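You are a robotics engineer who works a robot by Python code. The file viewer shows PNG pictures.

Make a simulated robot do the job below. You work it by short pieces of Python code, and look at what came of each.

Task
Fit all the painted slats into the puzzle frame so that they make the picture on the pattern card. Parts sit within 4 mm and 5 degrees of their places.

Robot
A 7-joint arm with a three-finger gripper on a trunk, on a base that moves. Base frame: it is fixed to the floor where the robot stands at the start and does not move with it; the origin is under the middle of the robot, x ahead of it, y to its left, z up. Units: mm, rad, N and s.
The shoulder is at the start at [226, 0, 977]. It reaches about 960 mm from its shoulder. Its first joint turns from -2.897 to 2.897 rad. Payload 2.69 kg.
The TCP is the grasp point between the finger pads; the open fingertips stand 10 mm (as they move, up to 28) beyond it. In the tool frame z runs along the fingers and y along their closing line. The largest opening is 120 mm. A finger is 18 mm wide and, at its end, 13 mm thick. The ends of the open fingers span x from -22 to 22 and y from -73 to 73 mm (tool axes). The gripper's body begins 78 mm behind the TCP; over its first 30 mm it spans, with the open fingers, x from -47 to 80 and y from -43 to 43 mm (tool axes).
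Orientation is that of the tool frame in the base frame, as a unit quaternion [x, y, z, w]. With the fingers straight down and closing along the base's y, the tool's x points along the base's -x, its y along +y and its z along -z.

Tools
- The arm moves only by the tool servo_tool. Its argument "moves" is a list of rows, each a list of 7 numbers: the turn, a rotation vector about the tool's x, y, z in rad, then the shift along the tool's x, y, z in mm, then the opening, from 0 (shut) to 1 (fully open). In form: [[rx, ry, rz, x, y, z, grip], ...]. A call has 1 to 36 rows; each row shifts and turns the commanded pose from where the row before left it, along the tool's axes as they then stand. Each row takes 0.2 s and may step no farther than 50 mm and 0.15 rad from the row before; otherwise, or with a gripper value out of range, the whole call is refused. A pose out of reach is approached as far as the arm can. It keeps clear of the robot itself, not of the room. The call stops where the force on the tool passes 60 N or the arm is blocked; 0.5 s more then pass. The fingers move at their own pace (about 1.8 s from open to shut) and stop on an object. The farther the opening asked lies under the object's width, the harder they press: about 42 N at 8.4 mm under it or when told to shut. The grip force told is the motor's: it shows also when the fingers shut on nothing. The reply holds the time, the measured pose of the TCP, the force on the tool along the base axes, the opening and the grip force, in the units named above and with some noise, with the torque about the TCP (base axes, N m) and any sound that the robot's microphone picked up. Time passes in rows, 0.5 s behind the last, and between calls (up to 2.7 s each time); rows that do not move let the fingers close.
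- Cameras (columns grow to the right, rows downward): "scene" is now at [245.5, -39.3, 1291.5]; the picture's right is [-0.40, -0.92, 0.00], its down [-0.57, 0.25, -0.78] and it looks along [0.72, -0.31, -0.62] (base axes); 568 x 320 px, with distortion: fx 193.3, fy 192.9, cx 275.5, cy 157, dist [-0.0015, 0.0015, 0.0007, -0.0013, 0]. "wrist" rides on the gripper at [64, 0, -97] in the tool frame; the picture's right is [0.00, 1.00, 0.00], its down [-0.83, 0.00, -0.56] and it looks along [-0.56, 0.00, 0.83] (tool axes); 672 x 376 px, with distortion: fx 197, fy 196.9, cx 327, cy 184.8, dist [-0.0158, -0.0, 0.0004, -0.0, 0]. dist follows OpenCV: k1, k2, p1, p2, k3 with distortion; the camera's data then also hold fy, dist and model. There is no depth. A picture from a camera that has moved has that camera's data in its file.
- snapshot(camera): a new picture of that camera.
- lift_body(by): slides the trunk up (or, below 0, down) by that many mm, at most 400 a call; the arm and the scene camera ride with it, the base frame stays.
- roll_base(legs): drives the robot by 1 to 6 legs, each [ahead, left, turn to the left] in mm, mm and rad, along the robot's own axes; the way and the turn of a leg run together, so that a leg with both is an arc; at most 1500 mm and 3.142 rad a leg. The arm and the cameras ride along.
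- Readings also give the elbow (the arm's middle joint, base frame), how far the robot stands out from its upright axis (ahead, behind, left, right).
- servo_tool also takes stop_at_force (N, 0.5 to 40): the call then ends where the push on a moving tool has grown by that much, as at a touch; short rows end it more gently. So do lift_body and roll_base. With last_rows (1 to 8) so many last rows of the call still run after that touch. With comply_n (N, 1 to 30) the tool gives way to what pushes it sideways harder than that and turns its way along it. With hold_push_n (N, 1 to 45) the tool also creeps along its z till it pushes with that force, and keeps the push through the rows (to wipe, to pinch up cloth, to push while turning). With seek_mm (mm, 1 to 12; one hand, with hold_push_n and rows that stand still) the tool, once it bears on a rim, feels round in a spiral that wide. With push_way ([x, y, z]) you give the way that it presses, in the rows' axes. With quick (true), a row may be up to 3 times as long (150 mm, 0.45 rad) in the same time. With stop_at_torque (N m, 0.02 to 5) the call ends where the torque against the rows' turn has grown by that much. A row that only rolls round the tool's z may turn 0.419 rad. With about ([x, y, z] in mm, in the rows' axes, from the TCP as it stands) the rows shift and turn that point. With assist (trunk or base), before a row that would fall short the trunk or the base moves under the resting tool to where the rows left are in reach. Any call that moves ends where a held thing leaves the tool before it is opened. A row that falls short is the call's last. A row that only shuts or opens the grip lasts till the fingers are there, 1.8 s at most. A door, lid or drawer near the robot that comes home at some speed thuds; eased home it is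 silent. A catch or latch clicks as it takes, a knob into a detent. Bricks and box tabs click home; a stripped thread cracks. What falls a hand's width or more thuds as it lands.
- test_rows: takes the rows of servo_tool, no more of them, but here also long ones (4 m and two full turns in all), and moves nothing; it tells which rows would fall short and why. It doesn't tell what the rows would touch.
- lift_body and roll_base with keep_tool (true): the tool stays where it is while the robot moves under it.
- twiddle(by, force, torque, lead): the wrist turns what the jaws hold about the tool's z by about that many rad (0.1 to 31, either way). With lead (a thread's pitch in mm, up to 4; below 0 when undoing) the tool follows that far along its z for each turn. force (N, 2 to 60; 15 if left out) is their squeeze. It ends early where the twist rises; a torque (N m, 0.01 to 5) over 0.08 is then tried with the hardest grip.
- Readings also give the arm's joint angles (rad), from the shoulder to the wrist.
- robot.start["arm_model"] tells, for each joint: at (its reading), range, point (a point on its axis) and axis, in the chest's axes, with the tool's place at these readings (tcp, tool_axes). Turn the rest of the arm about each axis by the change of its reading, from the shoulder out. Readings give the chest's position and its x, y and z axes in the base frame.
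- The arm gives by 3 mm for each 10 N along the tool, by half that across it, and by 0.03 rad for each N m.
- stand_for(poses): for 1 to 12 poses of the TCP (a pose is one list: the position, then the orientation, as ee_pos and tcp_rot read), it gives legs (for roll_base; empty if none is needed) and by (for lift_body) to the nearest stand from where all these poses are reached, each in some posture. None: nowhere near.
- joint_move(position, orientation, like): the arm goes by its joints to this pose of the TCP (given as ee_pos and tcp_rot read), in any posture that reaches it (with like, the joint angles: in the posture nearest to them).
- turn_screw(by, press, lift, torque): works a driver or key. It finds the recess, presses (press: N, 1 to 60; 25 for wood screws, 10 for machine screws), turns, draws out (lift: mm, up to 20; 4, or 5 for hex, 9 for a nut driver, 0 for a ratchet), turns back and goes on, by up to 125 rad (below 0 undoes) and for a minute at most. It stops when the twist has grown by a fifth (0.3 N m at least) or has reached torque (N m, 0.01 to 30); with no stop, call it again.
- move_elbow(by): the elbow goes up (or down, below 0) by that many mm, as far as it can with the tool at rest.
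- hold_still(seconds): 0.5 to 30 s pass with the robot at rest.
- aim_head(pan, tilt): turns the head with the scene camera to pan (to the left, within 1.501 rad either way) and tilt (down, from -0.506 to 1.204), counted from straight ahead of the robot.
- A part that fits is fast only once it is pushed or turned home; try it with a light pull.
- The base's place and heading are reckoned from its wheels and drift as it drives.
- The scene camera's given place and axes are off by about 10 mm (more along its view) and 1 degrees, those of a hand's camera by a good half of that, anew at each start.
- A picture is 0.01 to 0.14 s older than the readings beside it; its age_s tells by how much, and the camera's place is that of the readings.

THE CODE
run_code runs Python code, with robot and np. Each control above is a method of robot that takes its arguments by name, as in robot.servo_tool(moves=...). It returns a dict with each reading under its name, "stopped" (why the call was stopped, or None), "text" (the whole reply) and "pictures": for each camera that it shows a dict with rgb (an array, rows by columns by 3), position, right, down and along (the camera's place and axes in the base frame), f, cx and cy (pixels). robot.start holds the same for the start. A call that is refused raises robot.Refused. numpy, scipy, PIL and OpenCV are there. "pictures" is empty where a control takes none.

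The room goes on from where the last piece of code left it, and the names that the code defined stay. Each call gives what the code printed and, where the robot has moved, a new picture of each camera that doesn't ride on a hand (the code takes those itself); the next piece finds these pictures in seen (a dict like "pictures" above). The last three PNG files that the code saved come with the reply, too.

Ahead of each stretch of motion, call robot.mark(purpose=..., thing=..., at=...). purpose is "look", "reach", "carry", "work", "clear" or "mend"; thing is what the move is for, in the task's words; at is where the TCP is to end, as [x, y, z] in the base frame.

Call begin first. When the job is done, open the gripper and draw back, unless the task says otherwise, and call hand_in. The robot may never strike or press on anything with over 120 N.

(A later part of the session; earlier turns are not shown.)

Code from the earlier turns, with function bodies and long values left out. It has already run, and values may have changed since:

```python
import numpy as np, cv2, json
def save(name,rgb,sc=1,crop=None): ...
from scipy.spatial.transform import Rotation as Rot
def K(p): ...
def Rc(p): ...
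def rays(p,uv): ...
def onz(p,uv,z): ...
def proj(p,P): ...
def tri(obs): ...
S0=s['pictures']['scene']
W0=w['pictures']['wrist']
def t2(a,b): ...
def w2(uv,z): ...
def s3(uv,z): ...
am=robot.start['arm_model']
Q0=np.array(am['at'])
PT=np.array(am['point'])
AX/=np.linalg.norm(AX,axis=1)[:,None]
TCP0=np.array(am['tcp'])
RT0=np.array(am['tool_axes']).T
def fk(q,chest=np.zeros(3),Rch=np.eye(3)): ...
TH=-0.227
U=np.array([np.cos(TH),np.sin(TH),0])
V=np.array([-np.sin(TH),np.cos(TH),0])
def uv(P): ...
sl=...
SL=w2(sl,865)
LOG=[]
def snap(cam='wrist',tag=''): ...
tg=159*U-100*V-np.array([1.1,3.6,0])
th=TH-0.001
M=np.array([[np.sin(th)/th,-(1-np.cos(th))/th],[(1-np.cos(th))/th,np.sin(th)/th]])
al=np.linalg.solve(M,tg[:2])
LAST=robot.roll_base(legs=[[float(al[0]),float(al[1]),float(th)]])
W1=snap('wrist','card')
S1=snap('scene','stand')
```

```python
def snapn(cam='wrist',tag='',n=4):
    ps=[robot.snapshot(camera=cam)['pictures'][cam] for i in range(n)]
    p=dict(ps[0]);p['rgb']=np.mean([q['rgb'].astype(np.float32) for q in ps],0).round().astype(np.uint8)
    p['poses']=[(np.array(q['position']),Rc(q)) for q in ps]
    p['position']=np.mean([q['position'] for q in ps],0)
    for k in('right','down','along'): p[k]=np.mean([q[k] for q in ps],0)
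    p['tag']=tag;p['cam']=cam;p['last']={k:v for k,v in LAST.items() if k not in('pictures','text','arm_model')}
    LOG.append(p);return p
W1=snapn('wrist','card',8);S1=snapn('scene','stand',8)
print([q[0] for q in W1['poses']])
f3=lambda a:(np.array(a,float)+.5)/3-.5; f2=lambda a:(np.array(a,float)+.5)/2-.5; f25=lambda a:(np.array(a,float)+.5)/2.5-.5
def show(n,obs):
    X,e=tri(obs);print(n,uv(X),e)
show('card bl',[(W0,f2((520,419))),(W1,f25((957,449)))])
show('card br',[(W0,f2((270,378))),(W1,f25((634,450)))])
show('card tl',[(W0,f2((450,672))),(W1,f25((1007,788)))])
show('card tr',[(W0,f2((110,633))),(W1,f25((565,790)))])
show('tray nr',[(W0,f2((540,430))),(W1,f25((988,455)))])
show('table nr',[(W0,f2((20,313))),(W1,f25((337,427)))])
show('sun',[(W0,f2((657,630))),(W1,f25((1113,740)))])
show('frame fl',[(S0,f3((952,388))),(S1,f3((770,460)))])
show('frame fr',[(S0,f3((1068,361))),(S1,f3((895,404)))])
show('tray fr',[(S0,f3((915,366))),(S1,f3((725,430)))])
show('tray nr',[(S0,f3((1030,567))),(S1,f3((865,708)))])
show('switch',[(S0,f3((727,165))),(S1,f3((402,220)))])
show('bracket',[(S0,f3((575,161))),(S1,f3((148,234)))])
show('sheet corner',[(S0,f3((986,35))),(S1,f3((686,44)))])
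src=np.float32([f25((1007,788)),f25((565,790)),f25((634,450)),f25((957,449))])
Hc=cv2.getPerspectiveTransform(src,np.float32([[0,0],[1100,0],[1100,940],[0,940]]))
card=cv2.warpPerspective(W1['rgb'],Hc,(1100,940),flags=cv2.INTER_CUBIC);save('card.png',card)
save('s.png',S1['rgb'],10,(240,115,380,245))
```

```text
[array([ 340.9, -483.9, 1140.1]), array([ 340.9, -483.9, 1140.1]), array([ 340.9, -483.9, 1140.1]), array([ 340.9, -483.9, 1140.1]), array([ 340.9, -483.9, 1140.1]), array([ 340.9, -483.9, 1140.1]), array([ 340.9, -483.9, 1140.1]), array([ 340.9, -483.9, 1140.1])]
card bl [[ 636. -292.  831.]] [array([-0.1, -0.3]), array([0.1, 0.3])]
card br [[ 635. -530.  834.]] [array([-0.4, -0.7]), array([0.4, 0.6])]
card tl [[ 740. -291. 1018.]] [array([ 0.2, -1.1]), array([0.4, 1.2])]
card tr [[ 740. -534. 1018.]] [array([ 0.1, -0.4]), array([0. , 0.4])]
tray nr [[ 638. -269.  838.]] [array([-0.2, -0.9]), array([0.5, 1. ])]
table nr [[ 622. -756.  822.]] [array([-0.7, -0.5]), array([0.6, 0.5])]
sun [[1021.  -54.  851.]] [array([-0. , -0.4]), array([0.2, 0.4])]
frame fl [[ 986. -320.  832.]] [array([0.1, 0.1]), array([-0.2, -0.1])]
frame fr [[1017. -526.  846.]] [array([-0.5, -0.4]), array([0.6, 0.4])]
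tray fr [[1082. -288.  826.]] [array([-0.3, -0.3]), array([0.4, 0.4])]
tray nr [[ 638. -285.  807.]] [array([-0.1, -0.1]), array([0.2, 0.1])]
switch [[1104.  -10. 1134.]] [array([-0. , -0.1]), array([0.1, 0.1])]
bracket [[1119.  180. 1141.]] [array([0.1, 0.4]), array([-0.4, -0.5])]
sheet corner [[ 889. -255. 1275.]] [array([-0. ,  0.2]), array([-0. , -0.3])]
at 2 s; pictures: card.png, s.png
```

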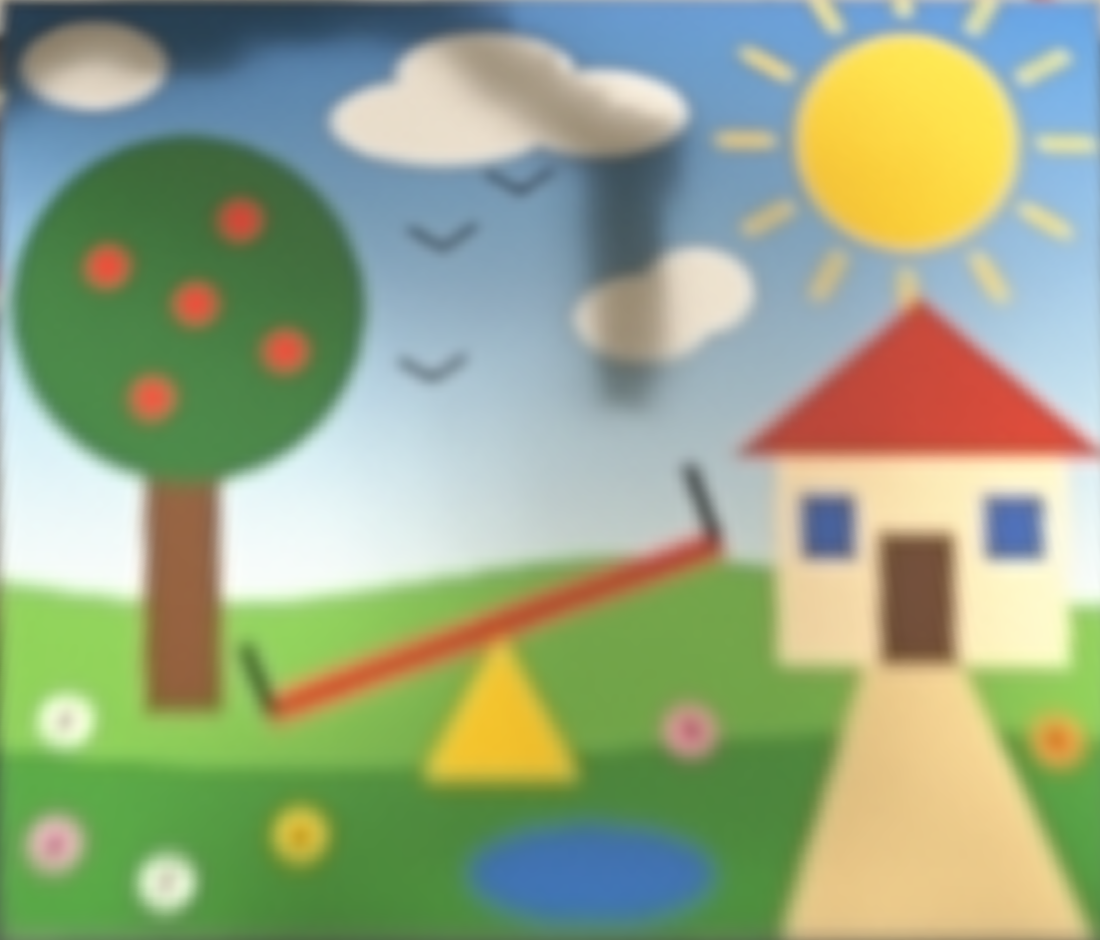

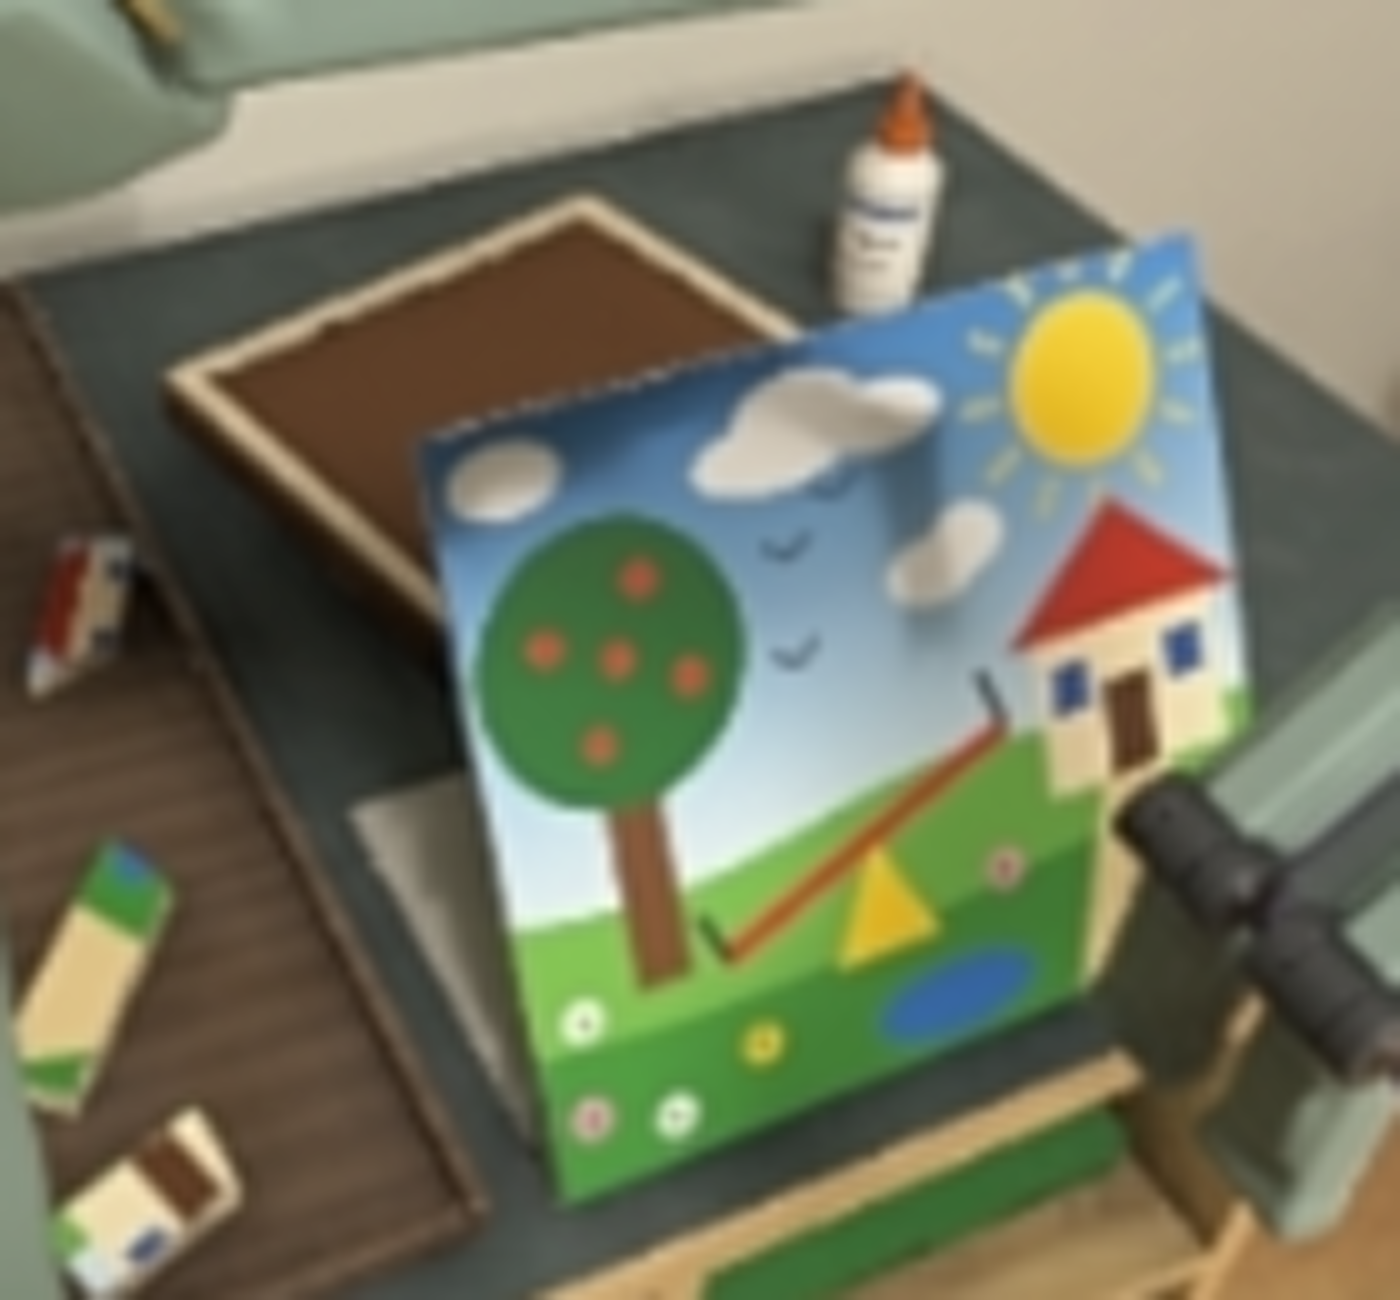

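```python
TH=-0.2325;U=np.array([np.cos(TH),np.sin(TH),0]);V=np.array([-np.sin(TH),np.cos(TH),0])
def XYZ(u,v,z): return u*U+v*V+np.array([0,0,z])
def Rdown(psi):
    c,s_=np.cos(psi),np.sin(psi);return np.array([[-c,-s_,0],[-s_,c,0],[0,0,-1.]])
def yaw(R): return np.arctan2(R[1,1],R[0,1])-np.pi/2
def wrap(a): return (a+np.pi)%(2*np.pi)-np.pi
def cur(): return np.array(LAST['ee_pos'],float),Rot.from_quat(LAST['tcp_rot']).as_matrix()
def rows_from(poses,grips,p0=None,R0=None):
    if p0 is None: p0,R0=cur()
    rows=[]
    for (p,R),g in zip(poses,grips):
        rows.append([*Rot.from_matrix(R0.T@R).as_rotvec().tolist(),*(R0.T@(p-p0)).tolist(),float(g)]);p0,R0=p,R
    return rows
p0,R0=cur();p1=XYZ(720,-90,1000);R1=Rdown(TH)
n=10;ss=[(1-np.cos(np.pi*(i+1)/n))/2*0.5+0.5*(i+1)/n for i in range(n)]
rv=Rot.from_matrix(R0.T@R1).as_rotvec()
poses=[(p0+(p1-p0)*t,R0@Rot.from_rotvec(rv*t).as_matrix()) for t in ss]
rows=rows_from(poses,[0.33]*n);print(np.linalg.norm(np.array(rows)[:,3:6],axis=1))
print(robot.test_rows(moves=rows)['text'])
robot.mark(purpose='reach',thing='painted slats on the tray',at=p1.tolist())
LAST=robot.servo_tool(moves=rows);print(LAST['text'],p1,list(LAST['pictures']))
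W2=snapn('wrist','over',6);S2=snapn('scene','over',4)
print(W2['position'],Rc(W2))
save('w.png',W2['rgb'],2.5);save('s.png',S2['rgb'],3)
```

```text
[23.28455291 31.9921503  39.39927506 44.7808662  47.6101361  47.6101361
 44.7808662  39.39927506 31.9921503  23.28455291]
every row is in reach
clock: 4.3
ee_pos: [680.5, -251.1, 998.6]
tcp_rot: [0.118, 0.993, -0.001, -0.002]
wrist_force: [-0.1, -0.5, -0.1]
torque: [0.02, 0.01, -0.01]
opening: 39.7
grasp_force: 0.0
joint angles: [-1.194, 1.894, 0.995, 2.086, 0.977, 1.866, 2.065]
elbow: [566.9, 69.1, 1109.6]
joints allow a turn about the tool's z of: [1.047, -0.698]
trunk travel left (down, up): [-554.0, 59.0]
robot x, y, heading: [129.5, -138.1, -0.235]
stands out: [612.0, 306.0, 368.0, 306.0]
chest position: [252.9, -165.5, 977.9]
chest axes: [[0.9732, -0.2298, 0.0], [0.2298, 0.9732, 0.0001], [0.0, -0.0001, 1.0]]
head pan, tilt: [-0.412, 0.672] [ 679.89026683 -253.4743085  1000.        ] []
[ 617.4 -234.9 1097.2] [[ 0.22640939  0.81157903  0.53858915]
 [ 0.97401546 -0.1853994  -0.13008058]
 [-0.00571657  0.55404562 -0.83246668]]
at 4 s; pictures: scene, w.png, s.png
```

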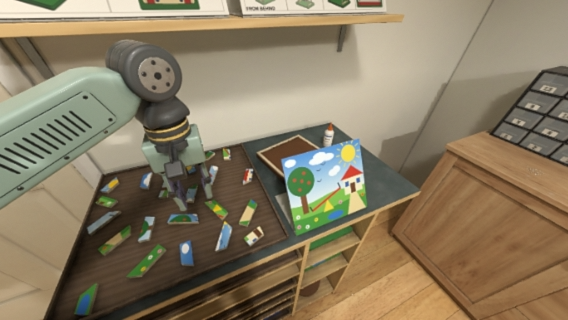

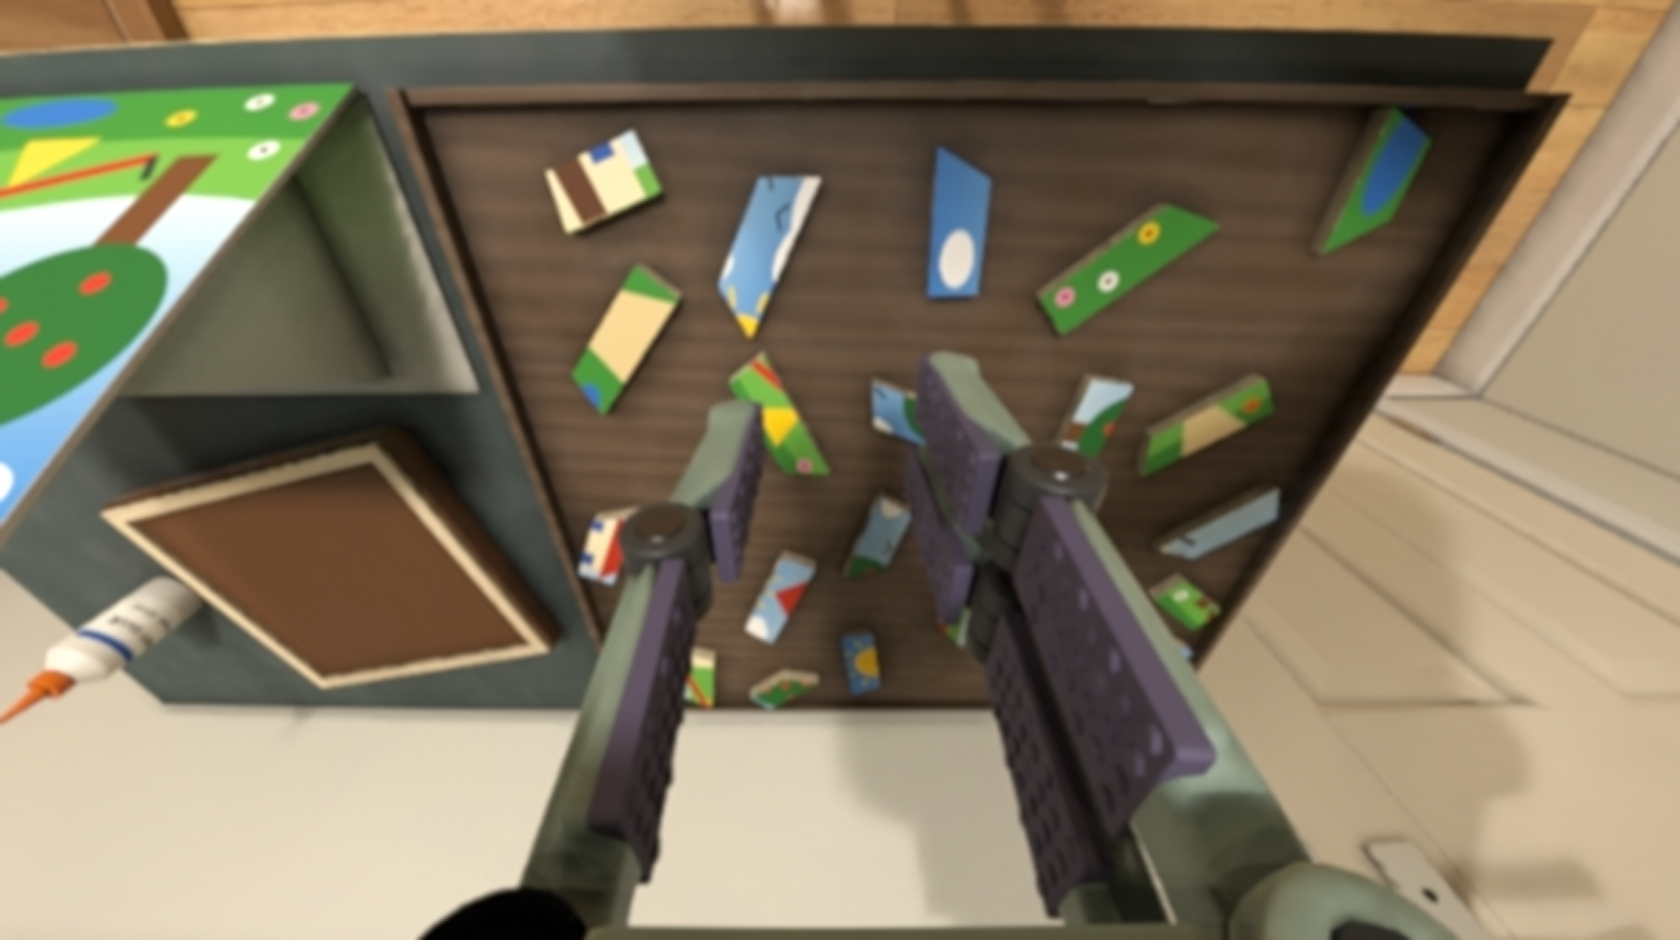

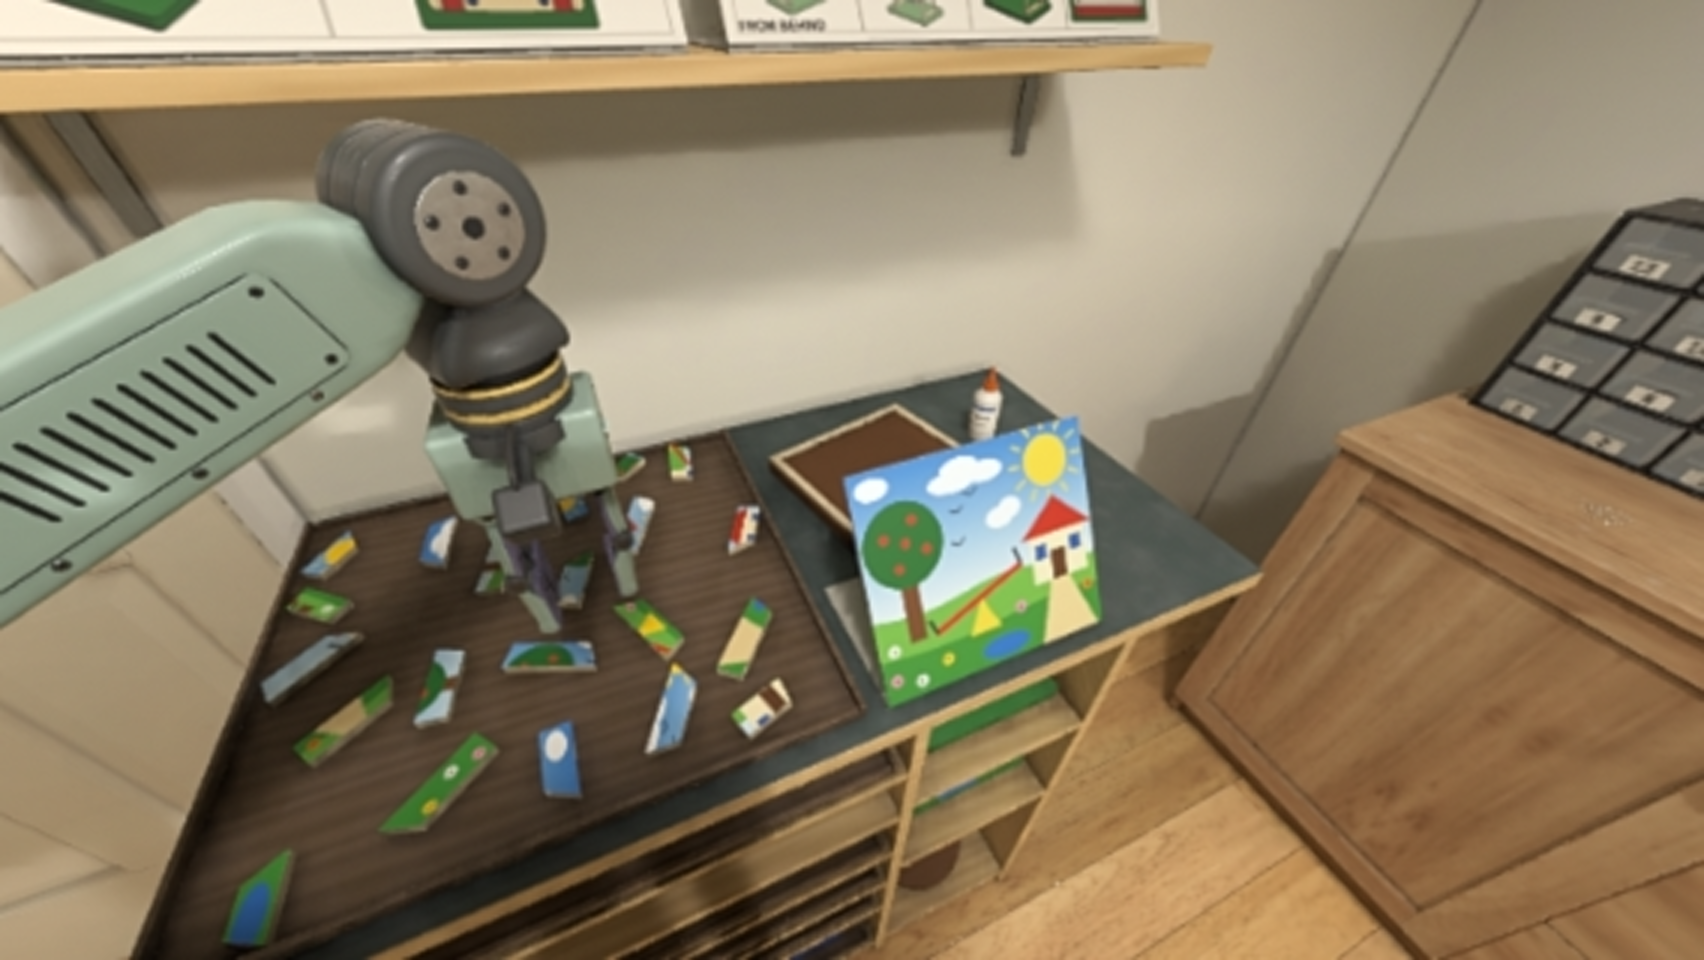

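```python
print(W2['last']['ee_pos'])
show('card bl',[(W1,f25((957,449))),(W2,f25((354,84)))])
show('tray nr',[(W1,f25((988,455))),(W2,f25((392,90)))])
show('tray nl',[(W1,f25((1642,460))),(W2,f25((1568,95)))])
show('table nl',[(W1,f25((1634,428))),(W2,f25((1551,40)))])
show('sun',[(W1,f25((1115,741))),(W2,f25((866,662)))])
show('pond tip',[(W1,f25((1491,526))),(W2,f25((1320,254)))])
show('path pond',[(W1,f25((1021,604))),(W2,f25((605,413)))])
show('wflower',[(W1,f25((946,511))),(W2,f25((263,150)))])
show('apple',[(W1,f25((929,619))),(W2,f25((95,283)))])
for n,a,b in [('frame fl',(770,460),(550,651)),('frame fr',(895,404),(323,688)),('path pond',(757,598),(605,413)),('flower',(451,771),(1108,281)),('cloud',(555,745),(956,258)),('sun',(572,502),(866,662))]:
    show(n,[(S2,f3(a)),(W2,f25(b))])
save('w.png',W2['rgb'],8,(30,160,240,290))
save('w2.png',W2['rgb'],6,(200,40,520,200))
src=np.float32([f3((845,477)),f3((1079,416)),f3((1101,622)),f3((890,706))])
save('card.png',cv2.warpPerspective(S2['rgb'],cv2.getPerspectiveTransform(src,np.float32([[0,0],[1100,0],[1100,940],[0,940]])),(1100,940),flags=cv2.INTER_CUBIC))
```

```text
[680.5, -251.1, 998.6]
card bl [[ 635. -289.  834.]] [array([ 0.1, -0.2]), array([-0.2,  0.4])]
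tray nr [[ 637. -268.  840.]] [array([-0.2,  0.2]), array([ 0.2, -0.4])]
tray nl [[634. 227. 847.]] [array([-0.,  0.]), array([ 0., -0.])]
table nl [[614. 221. 833.]] [array([-0.,  0.]), array([ 0., -0.])]
sun [[1020.  -47.  850.]] [array([ 0.1, -0.6]), array([-0.2,  0.8])]
pond tip [[698. 154. 847.]] [array([-0.4,  0.1]), array([ 0.5, -0.3])]
path pond [[ 789. -210.  847.]] [array([ 0.1, -0.3]), array([-0.2,  0.4])]
wflower [[ 658. -303.  877.]] [array([ 0.2, -0.3]), array([-0.3,  0.6])]
apple [[ 693. -322.  939.]] [array([ 0.2, -0.7]), array([-0.9,  1.1])]
frame fl [[1010. -317.  831.]] [array([-1.5, -3.1]), array([-0.3, -6.7])]
frame fr [[1052. -529.  843.]] [array([-1.3, -2.9]), array([ 0.4, -6.7])]
path pond [[ 820. -239.  782.]] [array([ 0.2, -0.8]), array([ 1. , -1.3])]
flower [[709.  46. 843.]] [array([-4.8, -0.9]), array([-7.7, -3.7])]
cloud [[707. -24. 824.]] [array([-3.7,  0.7]), array([-6.3, -0.7])]
sun [[ 709.  -93. 1059.]] [array([-7.8,  1.5]), array([-41.8,  -3.6])]
at 4 s; pictures: w.png, w2.png, card.png
```

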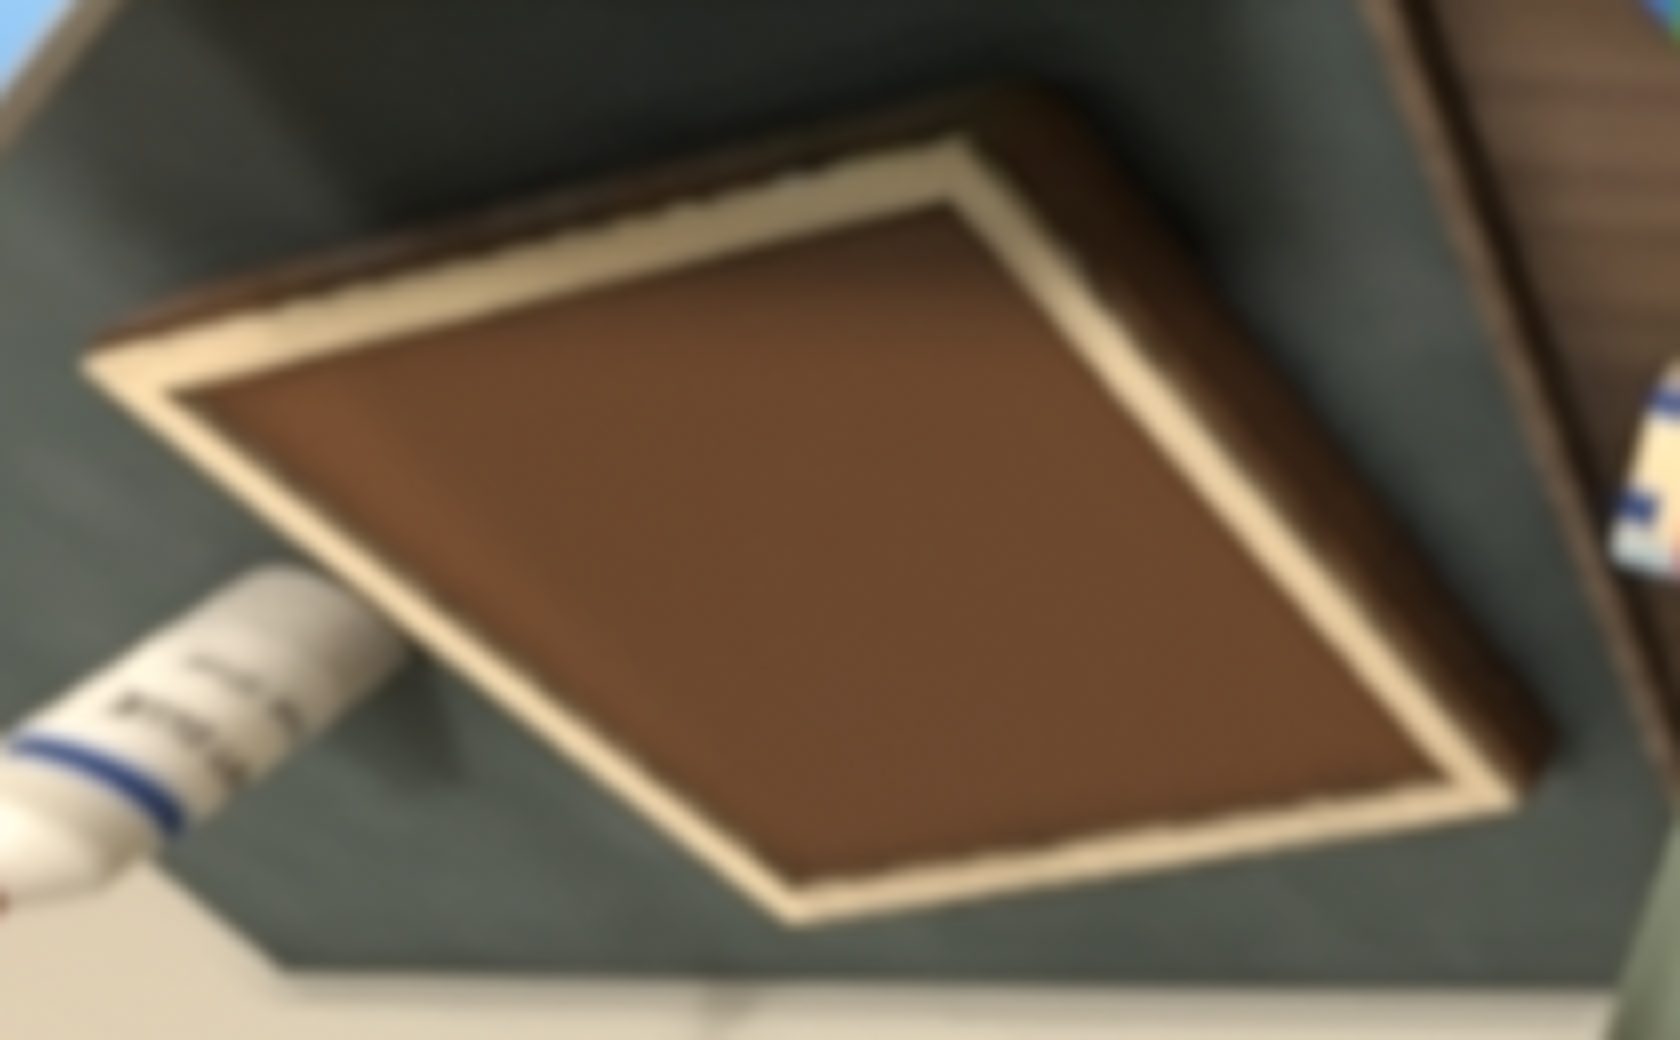

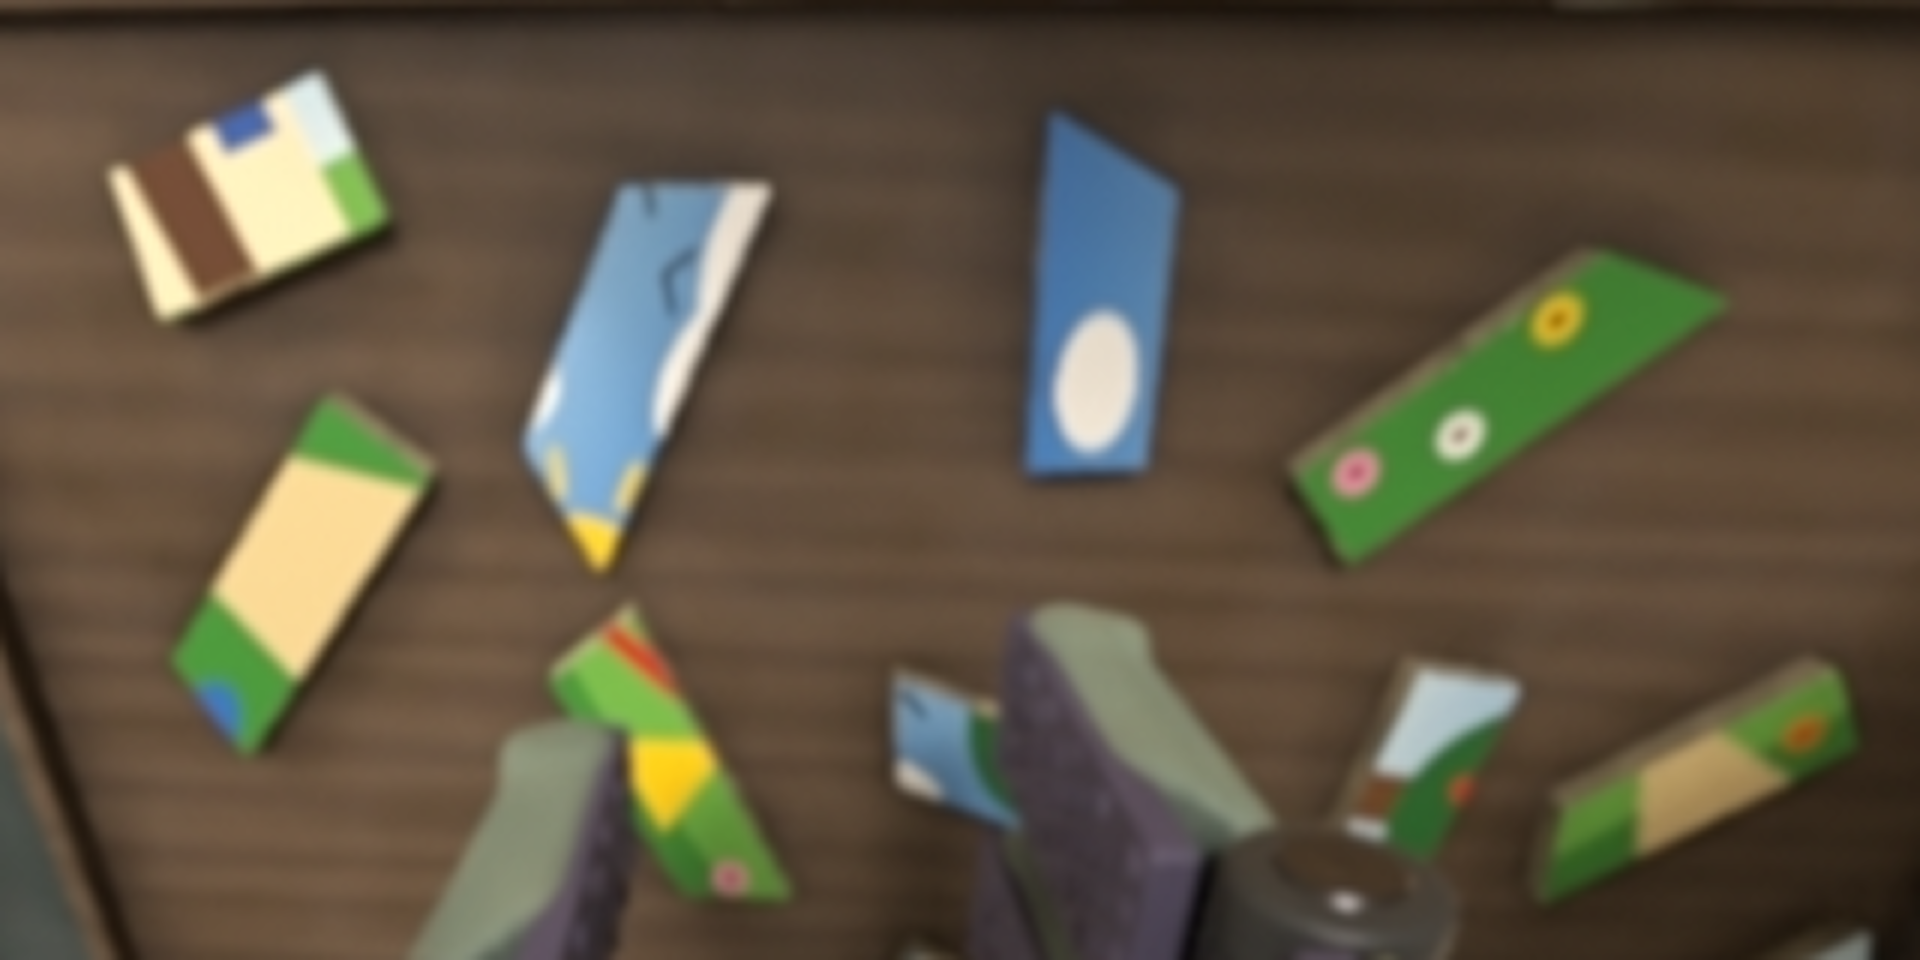

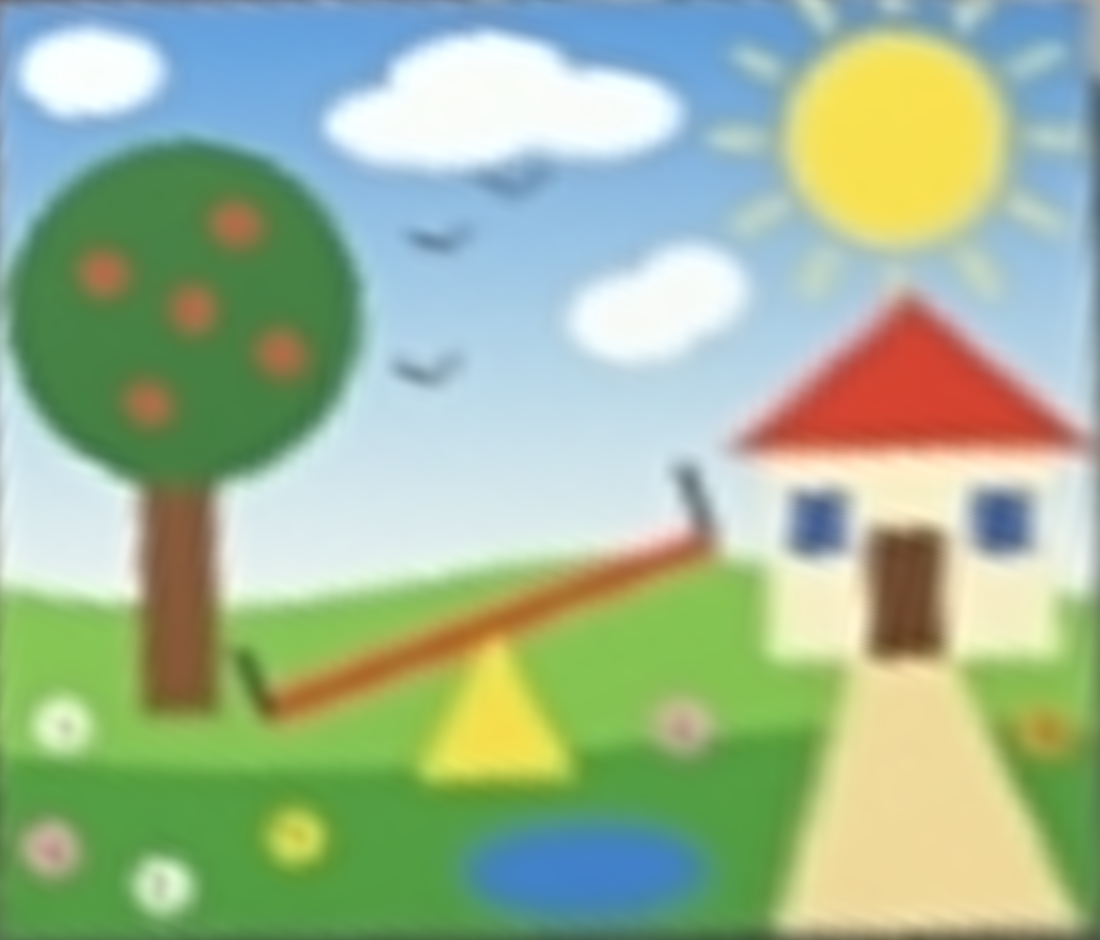

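```python
def ortho(p,c,ex,ey,z,w,h,res,img=None,interp=cv2.INTER_CUBIC):
    # c centre (xy), ex = image right, ey = image up (unit base vectors), res px per mm
    xs=(np.arange(int(w*res))+.5)/res-w/2;ys=h/2-(np.arange(int(h*res))+.5)/res
    X,Y=np.meshgrid(xs,ys)
    P=np.array([c[0],c[1],z])+X[...,None]*ex+Y[...,None]*ey
    q=proj(p,P.reshape(-1,3)).reshape(X.shape+(2,)).astype(np.float32)
    beh=((P-np.array(p['position']))@Rc(p)[:,2])<5;q[beh]=-100
    return cv2.remap(p['rgb'] if img is None else img,q[...,0],q[...,1],interp)
save('o1.png',ortho(W2,XYZ(850,-170,0),-V,U,847,860,520,2))
save('o2.png',ortho(S2,XYZ(850,-170,0),-V,U,840,860,520,2))
f8=lambda a:(np.array(a,float)+.5)/8-.5+[30,160]
for z in (847,860):
    o=onz(W2,f8([(965,137),(78,362),(790,928),(1520,802)]),z);i=onz(W2,f8([(950,203),(165,392),(793,884),(1457,779)]),z)
    print(z,uv(o),np.linalg.norm(o-np.roll(o,1,0),axis=1).round(1),np.linalg.norm(i-np.roll(i,1,0),axis=1).round(1))
print(uv(onz(W2,f8([(1020,75),(1560,740)]),833)))
save('o3.png',ortho(W0,XYZ(850,-170,0),-V,U,847,860,520,2))
```

```text
847 [[ 809. -355.  847.]
 [ 866. -582.  847.]
 [1074. -541.  847.]
 [1010. -309.  847.]] [206.4 234.5 212.  240.4] [182.1 209.4 182.7 211.2]
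860 [[ 801. -341.  860.]
 [ 855. -556.  860.]
 [1053. -517.  860.]
 [ 992. -297.  860.]] [195.7 222.3 201.  227.9] [172.6 198.6 173.2 200.2]
[[ 803. -352.  833.]
 [1003. -303.  833.]]
at 4 s; pictures: o1.png, o2.png, o3.png
```

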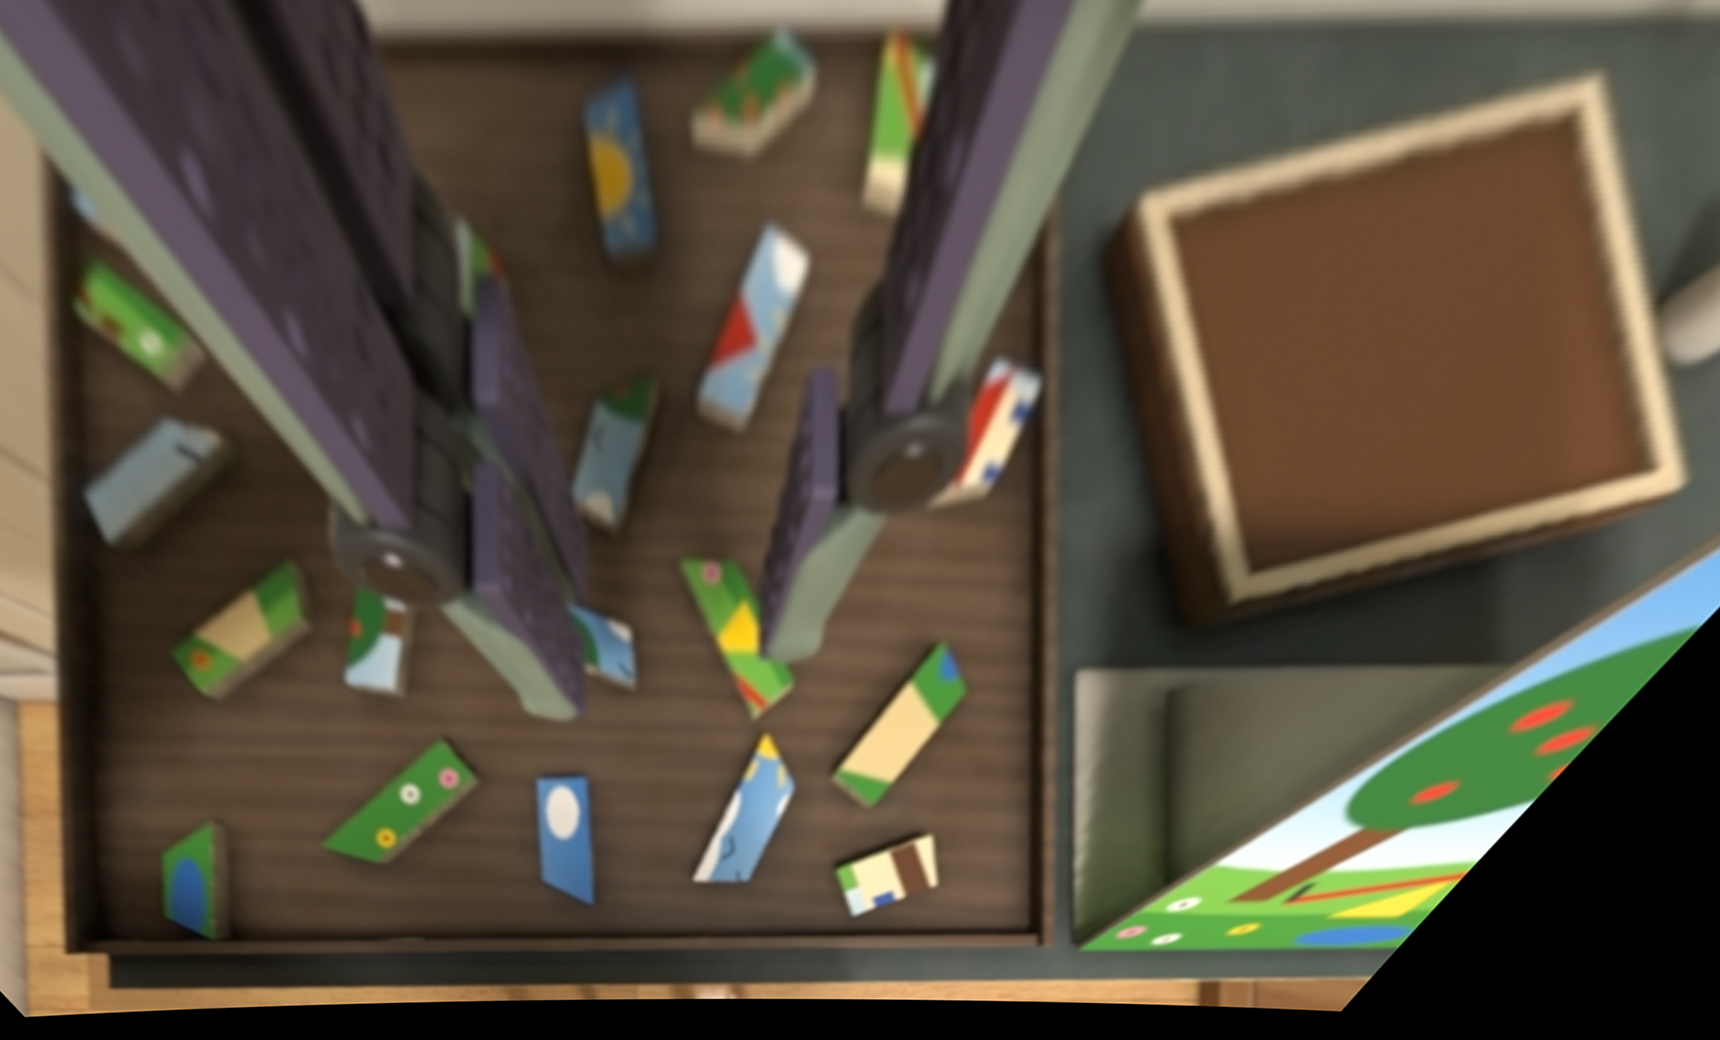

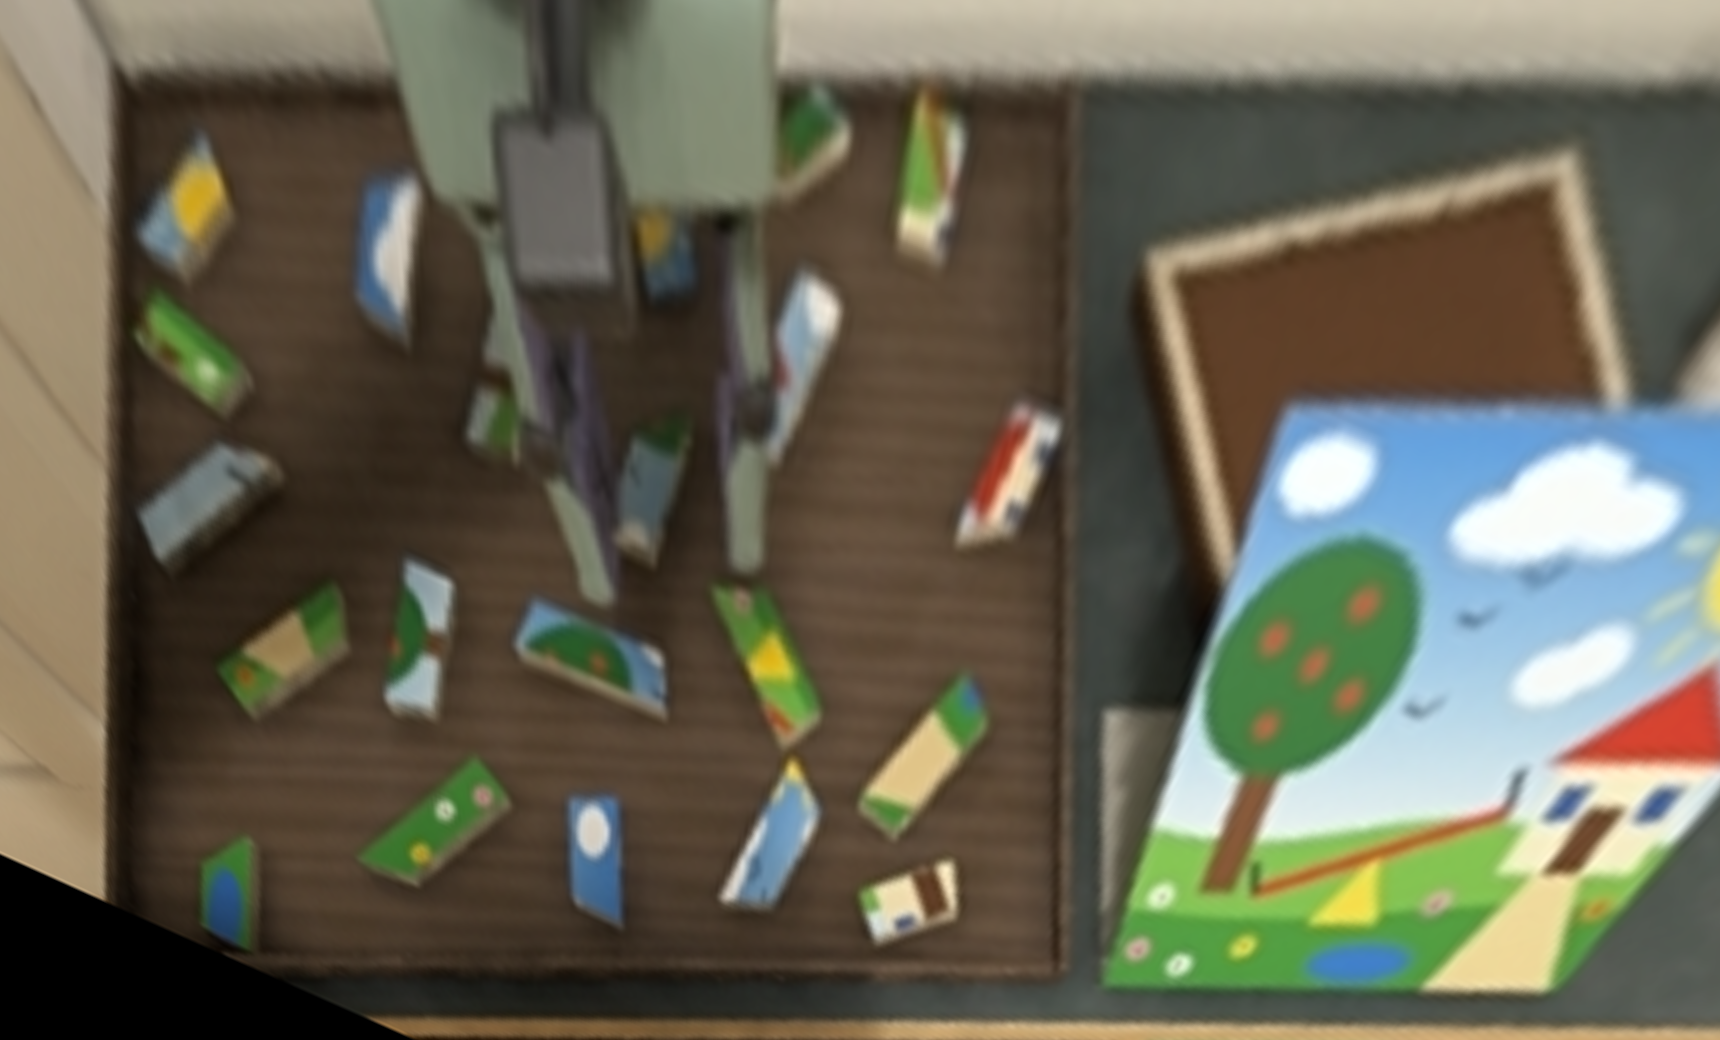

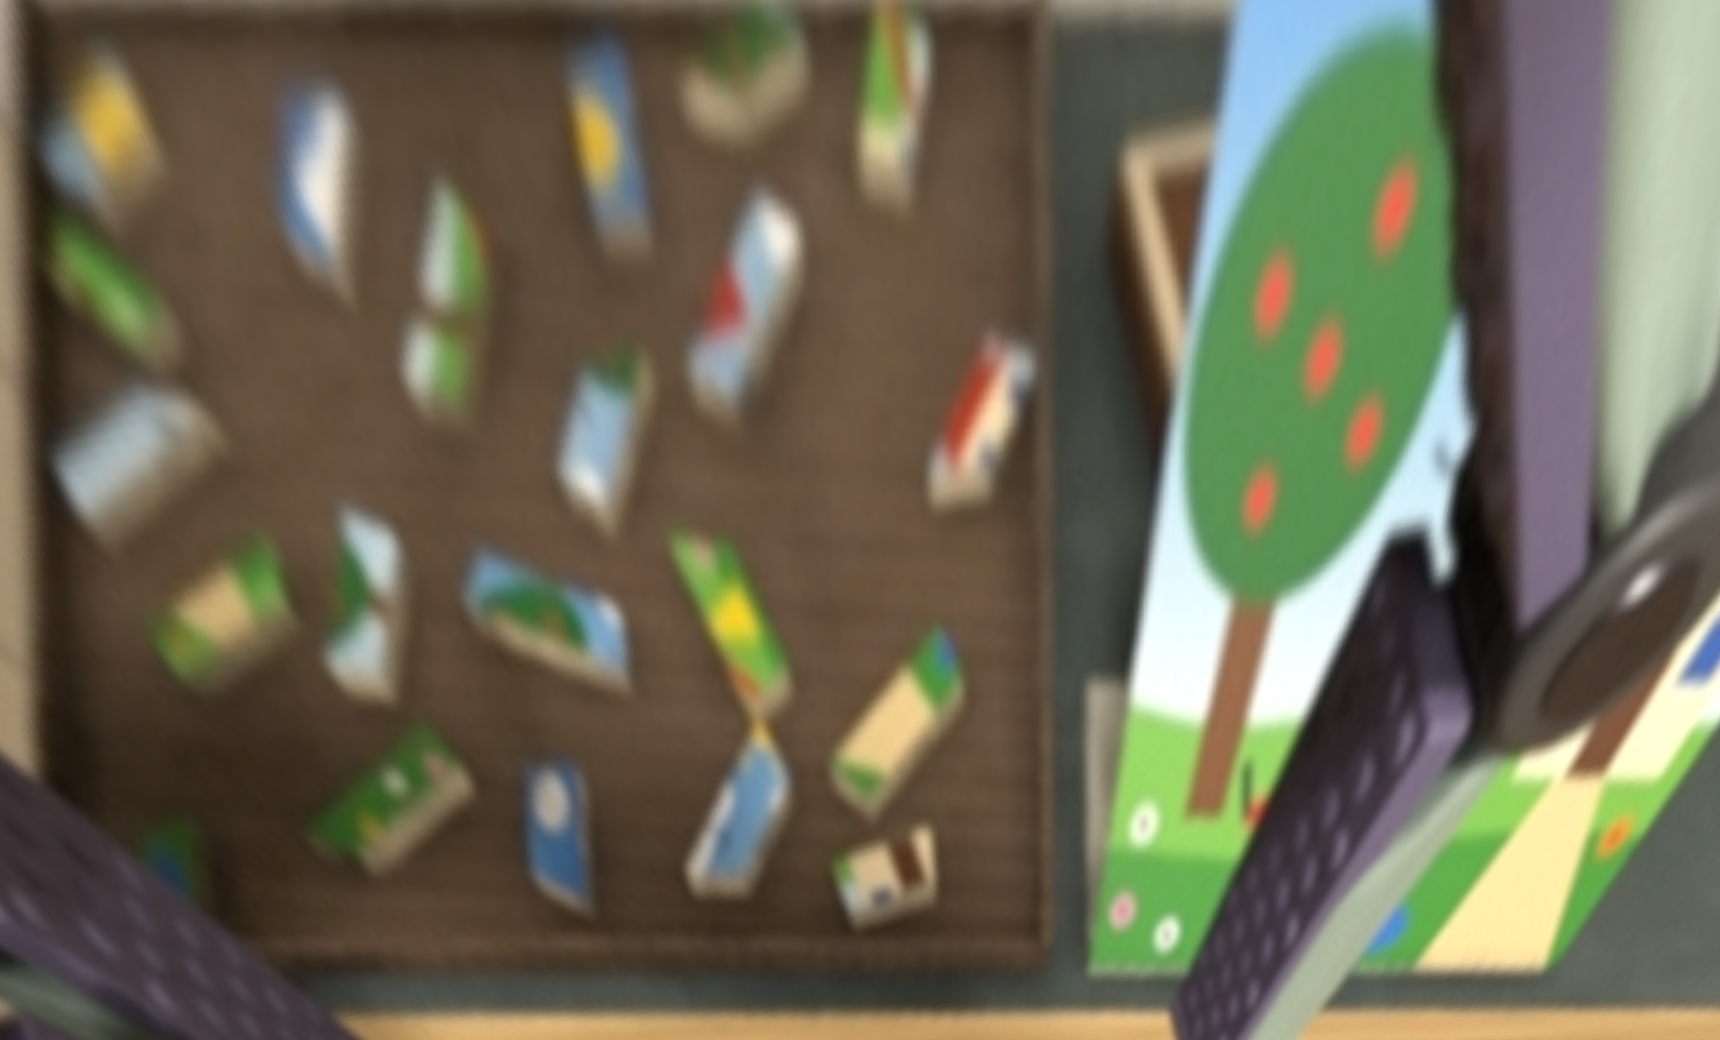

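```python
for a in (0.9,1.2,-0.8,-1.5,-3,-4.5,-5.2):
    print(a,robot.test_rows(moves=[[0,0,a,0,0,0,0.33]])['text'])
for p in (W0,W1,W2):
    L=p.get('last',robot.start);Rt=Rot.from_quat(L['tcp_rot']).as_matrix()
    print((Rt.T@(np.array(p['position'])-L['ee_pos'])).round(2),(Rt.T@Rc(p)).round(4).tolist())
L=LAST;print(fk(L['joint angles'],np.array(L['chest position']),np.array(L['chest axes']))[0],L['ee_pos'])
print(repr(LAST['ee_pos']),repr(LAST['tcp_rot']),repr(LAST['opening']),repr(LAST['joint angles']))
```

```text
0.9 every row is in reach
1.2 would fall short: row 1 (row 1: joint 6, 7 at its end (1 is at the shoulder); short by 2.0 mm and 0.14 rad; another posture of the arm reaches the last pose; with assist the robot looks for a place from which the rows are in reach)
-0.8 every row is in reach
-1.5 every row is in reach
-3 every row is in reach
-4.5 every row is in reach
-5.2 every row is in reach
[ 65.     2.4  -97.97] [[0.0025, -0.8293, -0.5588], [1.0, 0.0019, 0.0017], [-0.0004, -0.5588, 0.8293]]
[ 65.18   3.16 -96.8 ] [[0.0047, -0.8314, -0.5556], [1.0, 0.0038, 0.0028], [-0.0002, -0.5556, 0.8314]]
[ 65.51   0.72 -98.36] [[0.0081, -0.8304, -0.5572], [1.0, 0.0086, 0.0018], [0.0033, -0.5572, 0.8304]]
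[673.47701015 -50.47547622 999.22699267] [680.5, -251.1, 998.6]
[680.5, -251.1, 998.6] [0.118, 0.993, -0.001, -0.002] 39.7 [-1.194, 1.894, 0.995, 2.086, 0.977, 1.866, 2.065]
at 4 s; pictures: scene
```

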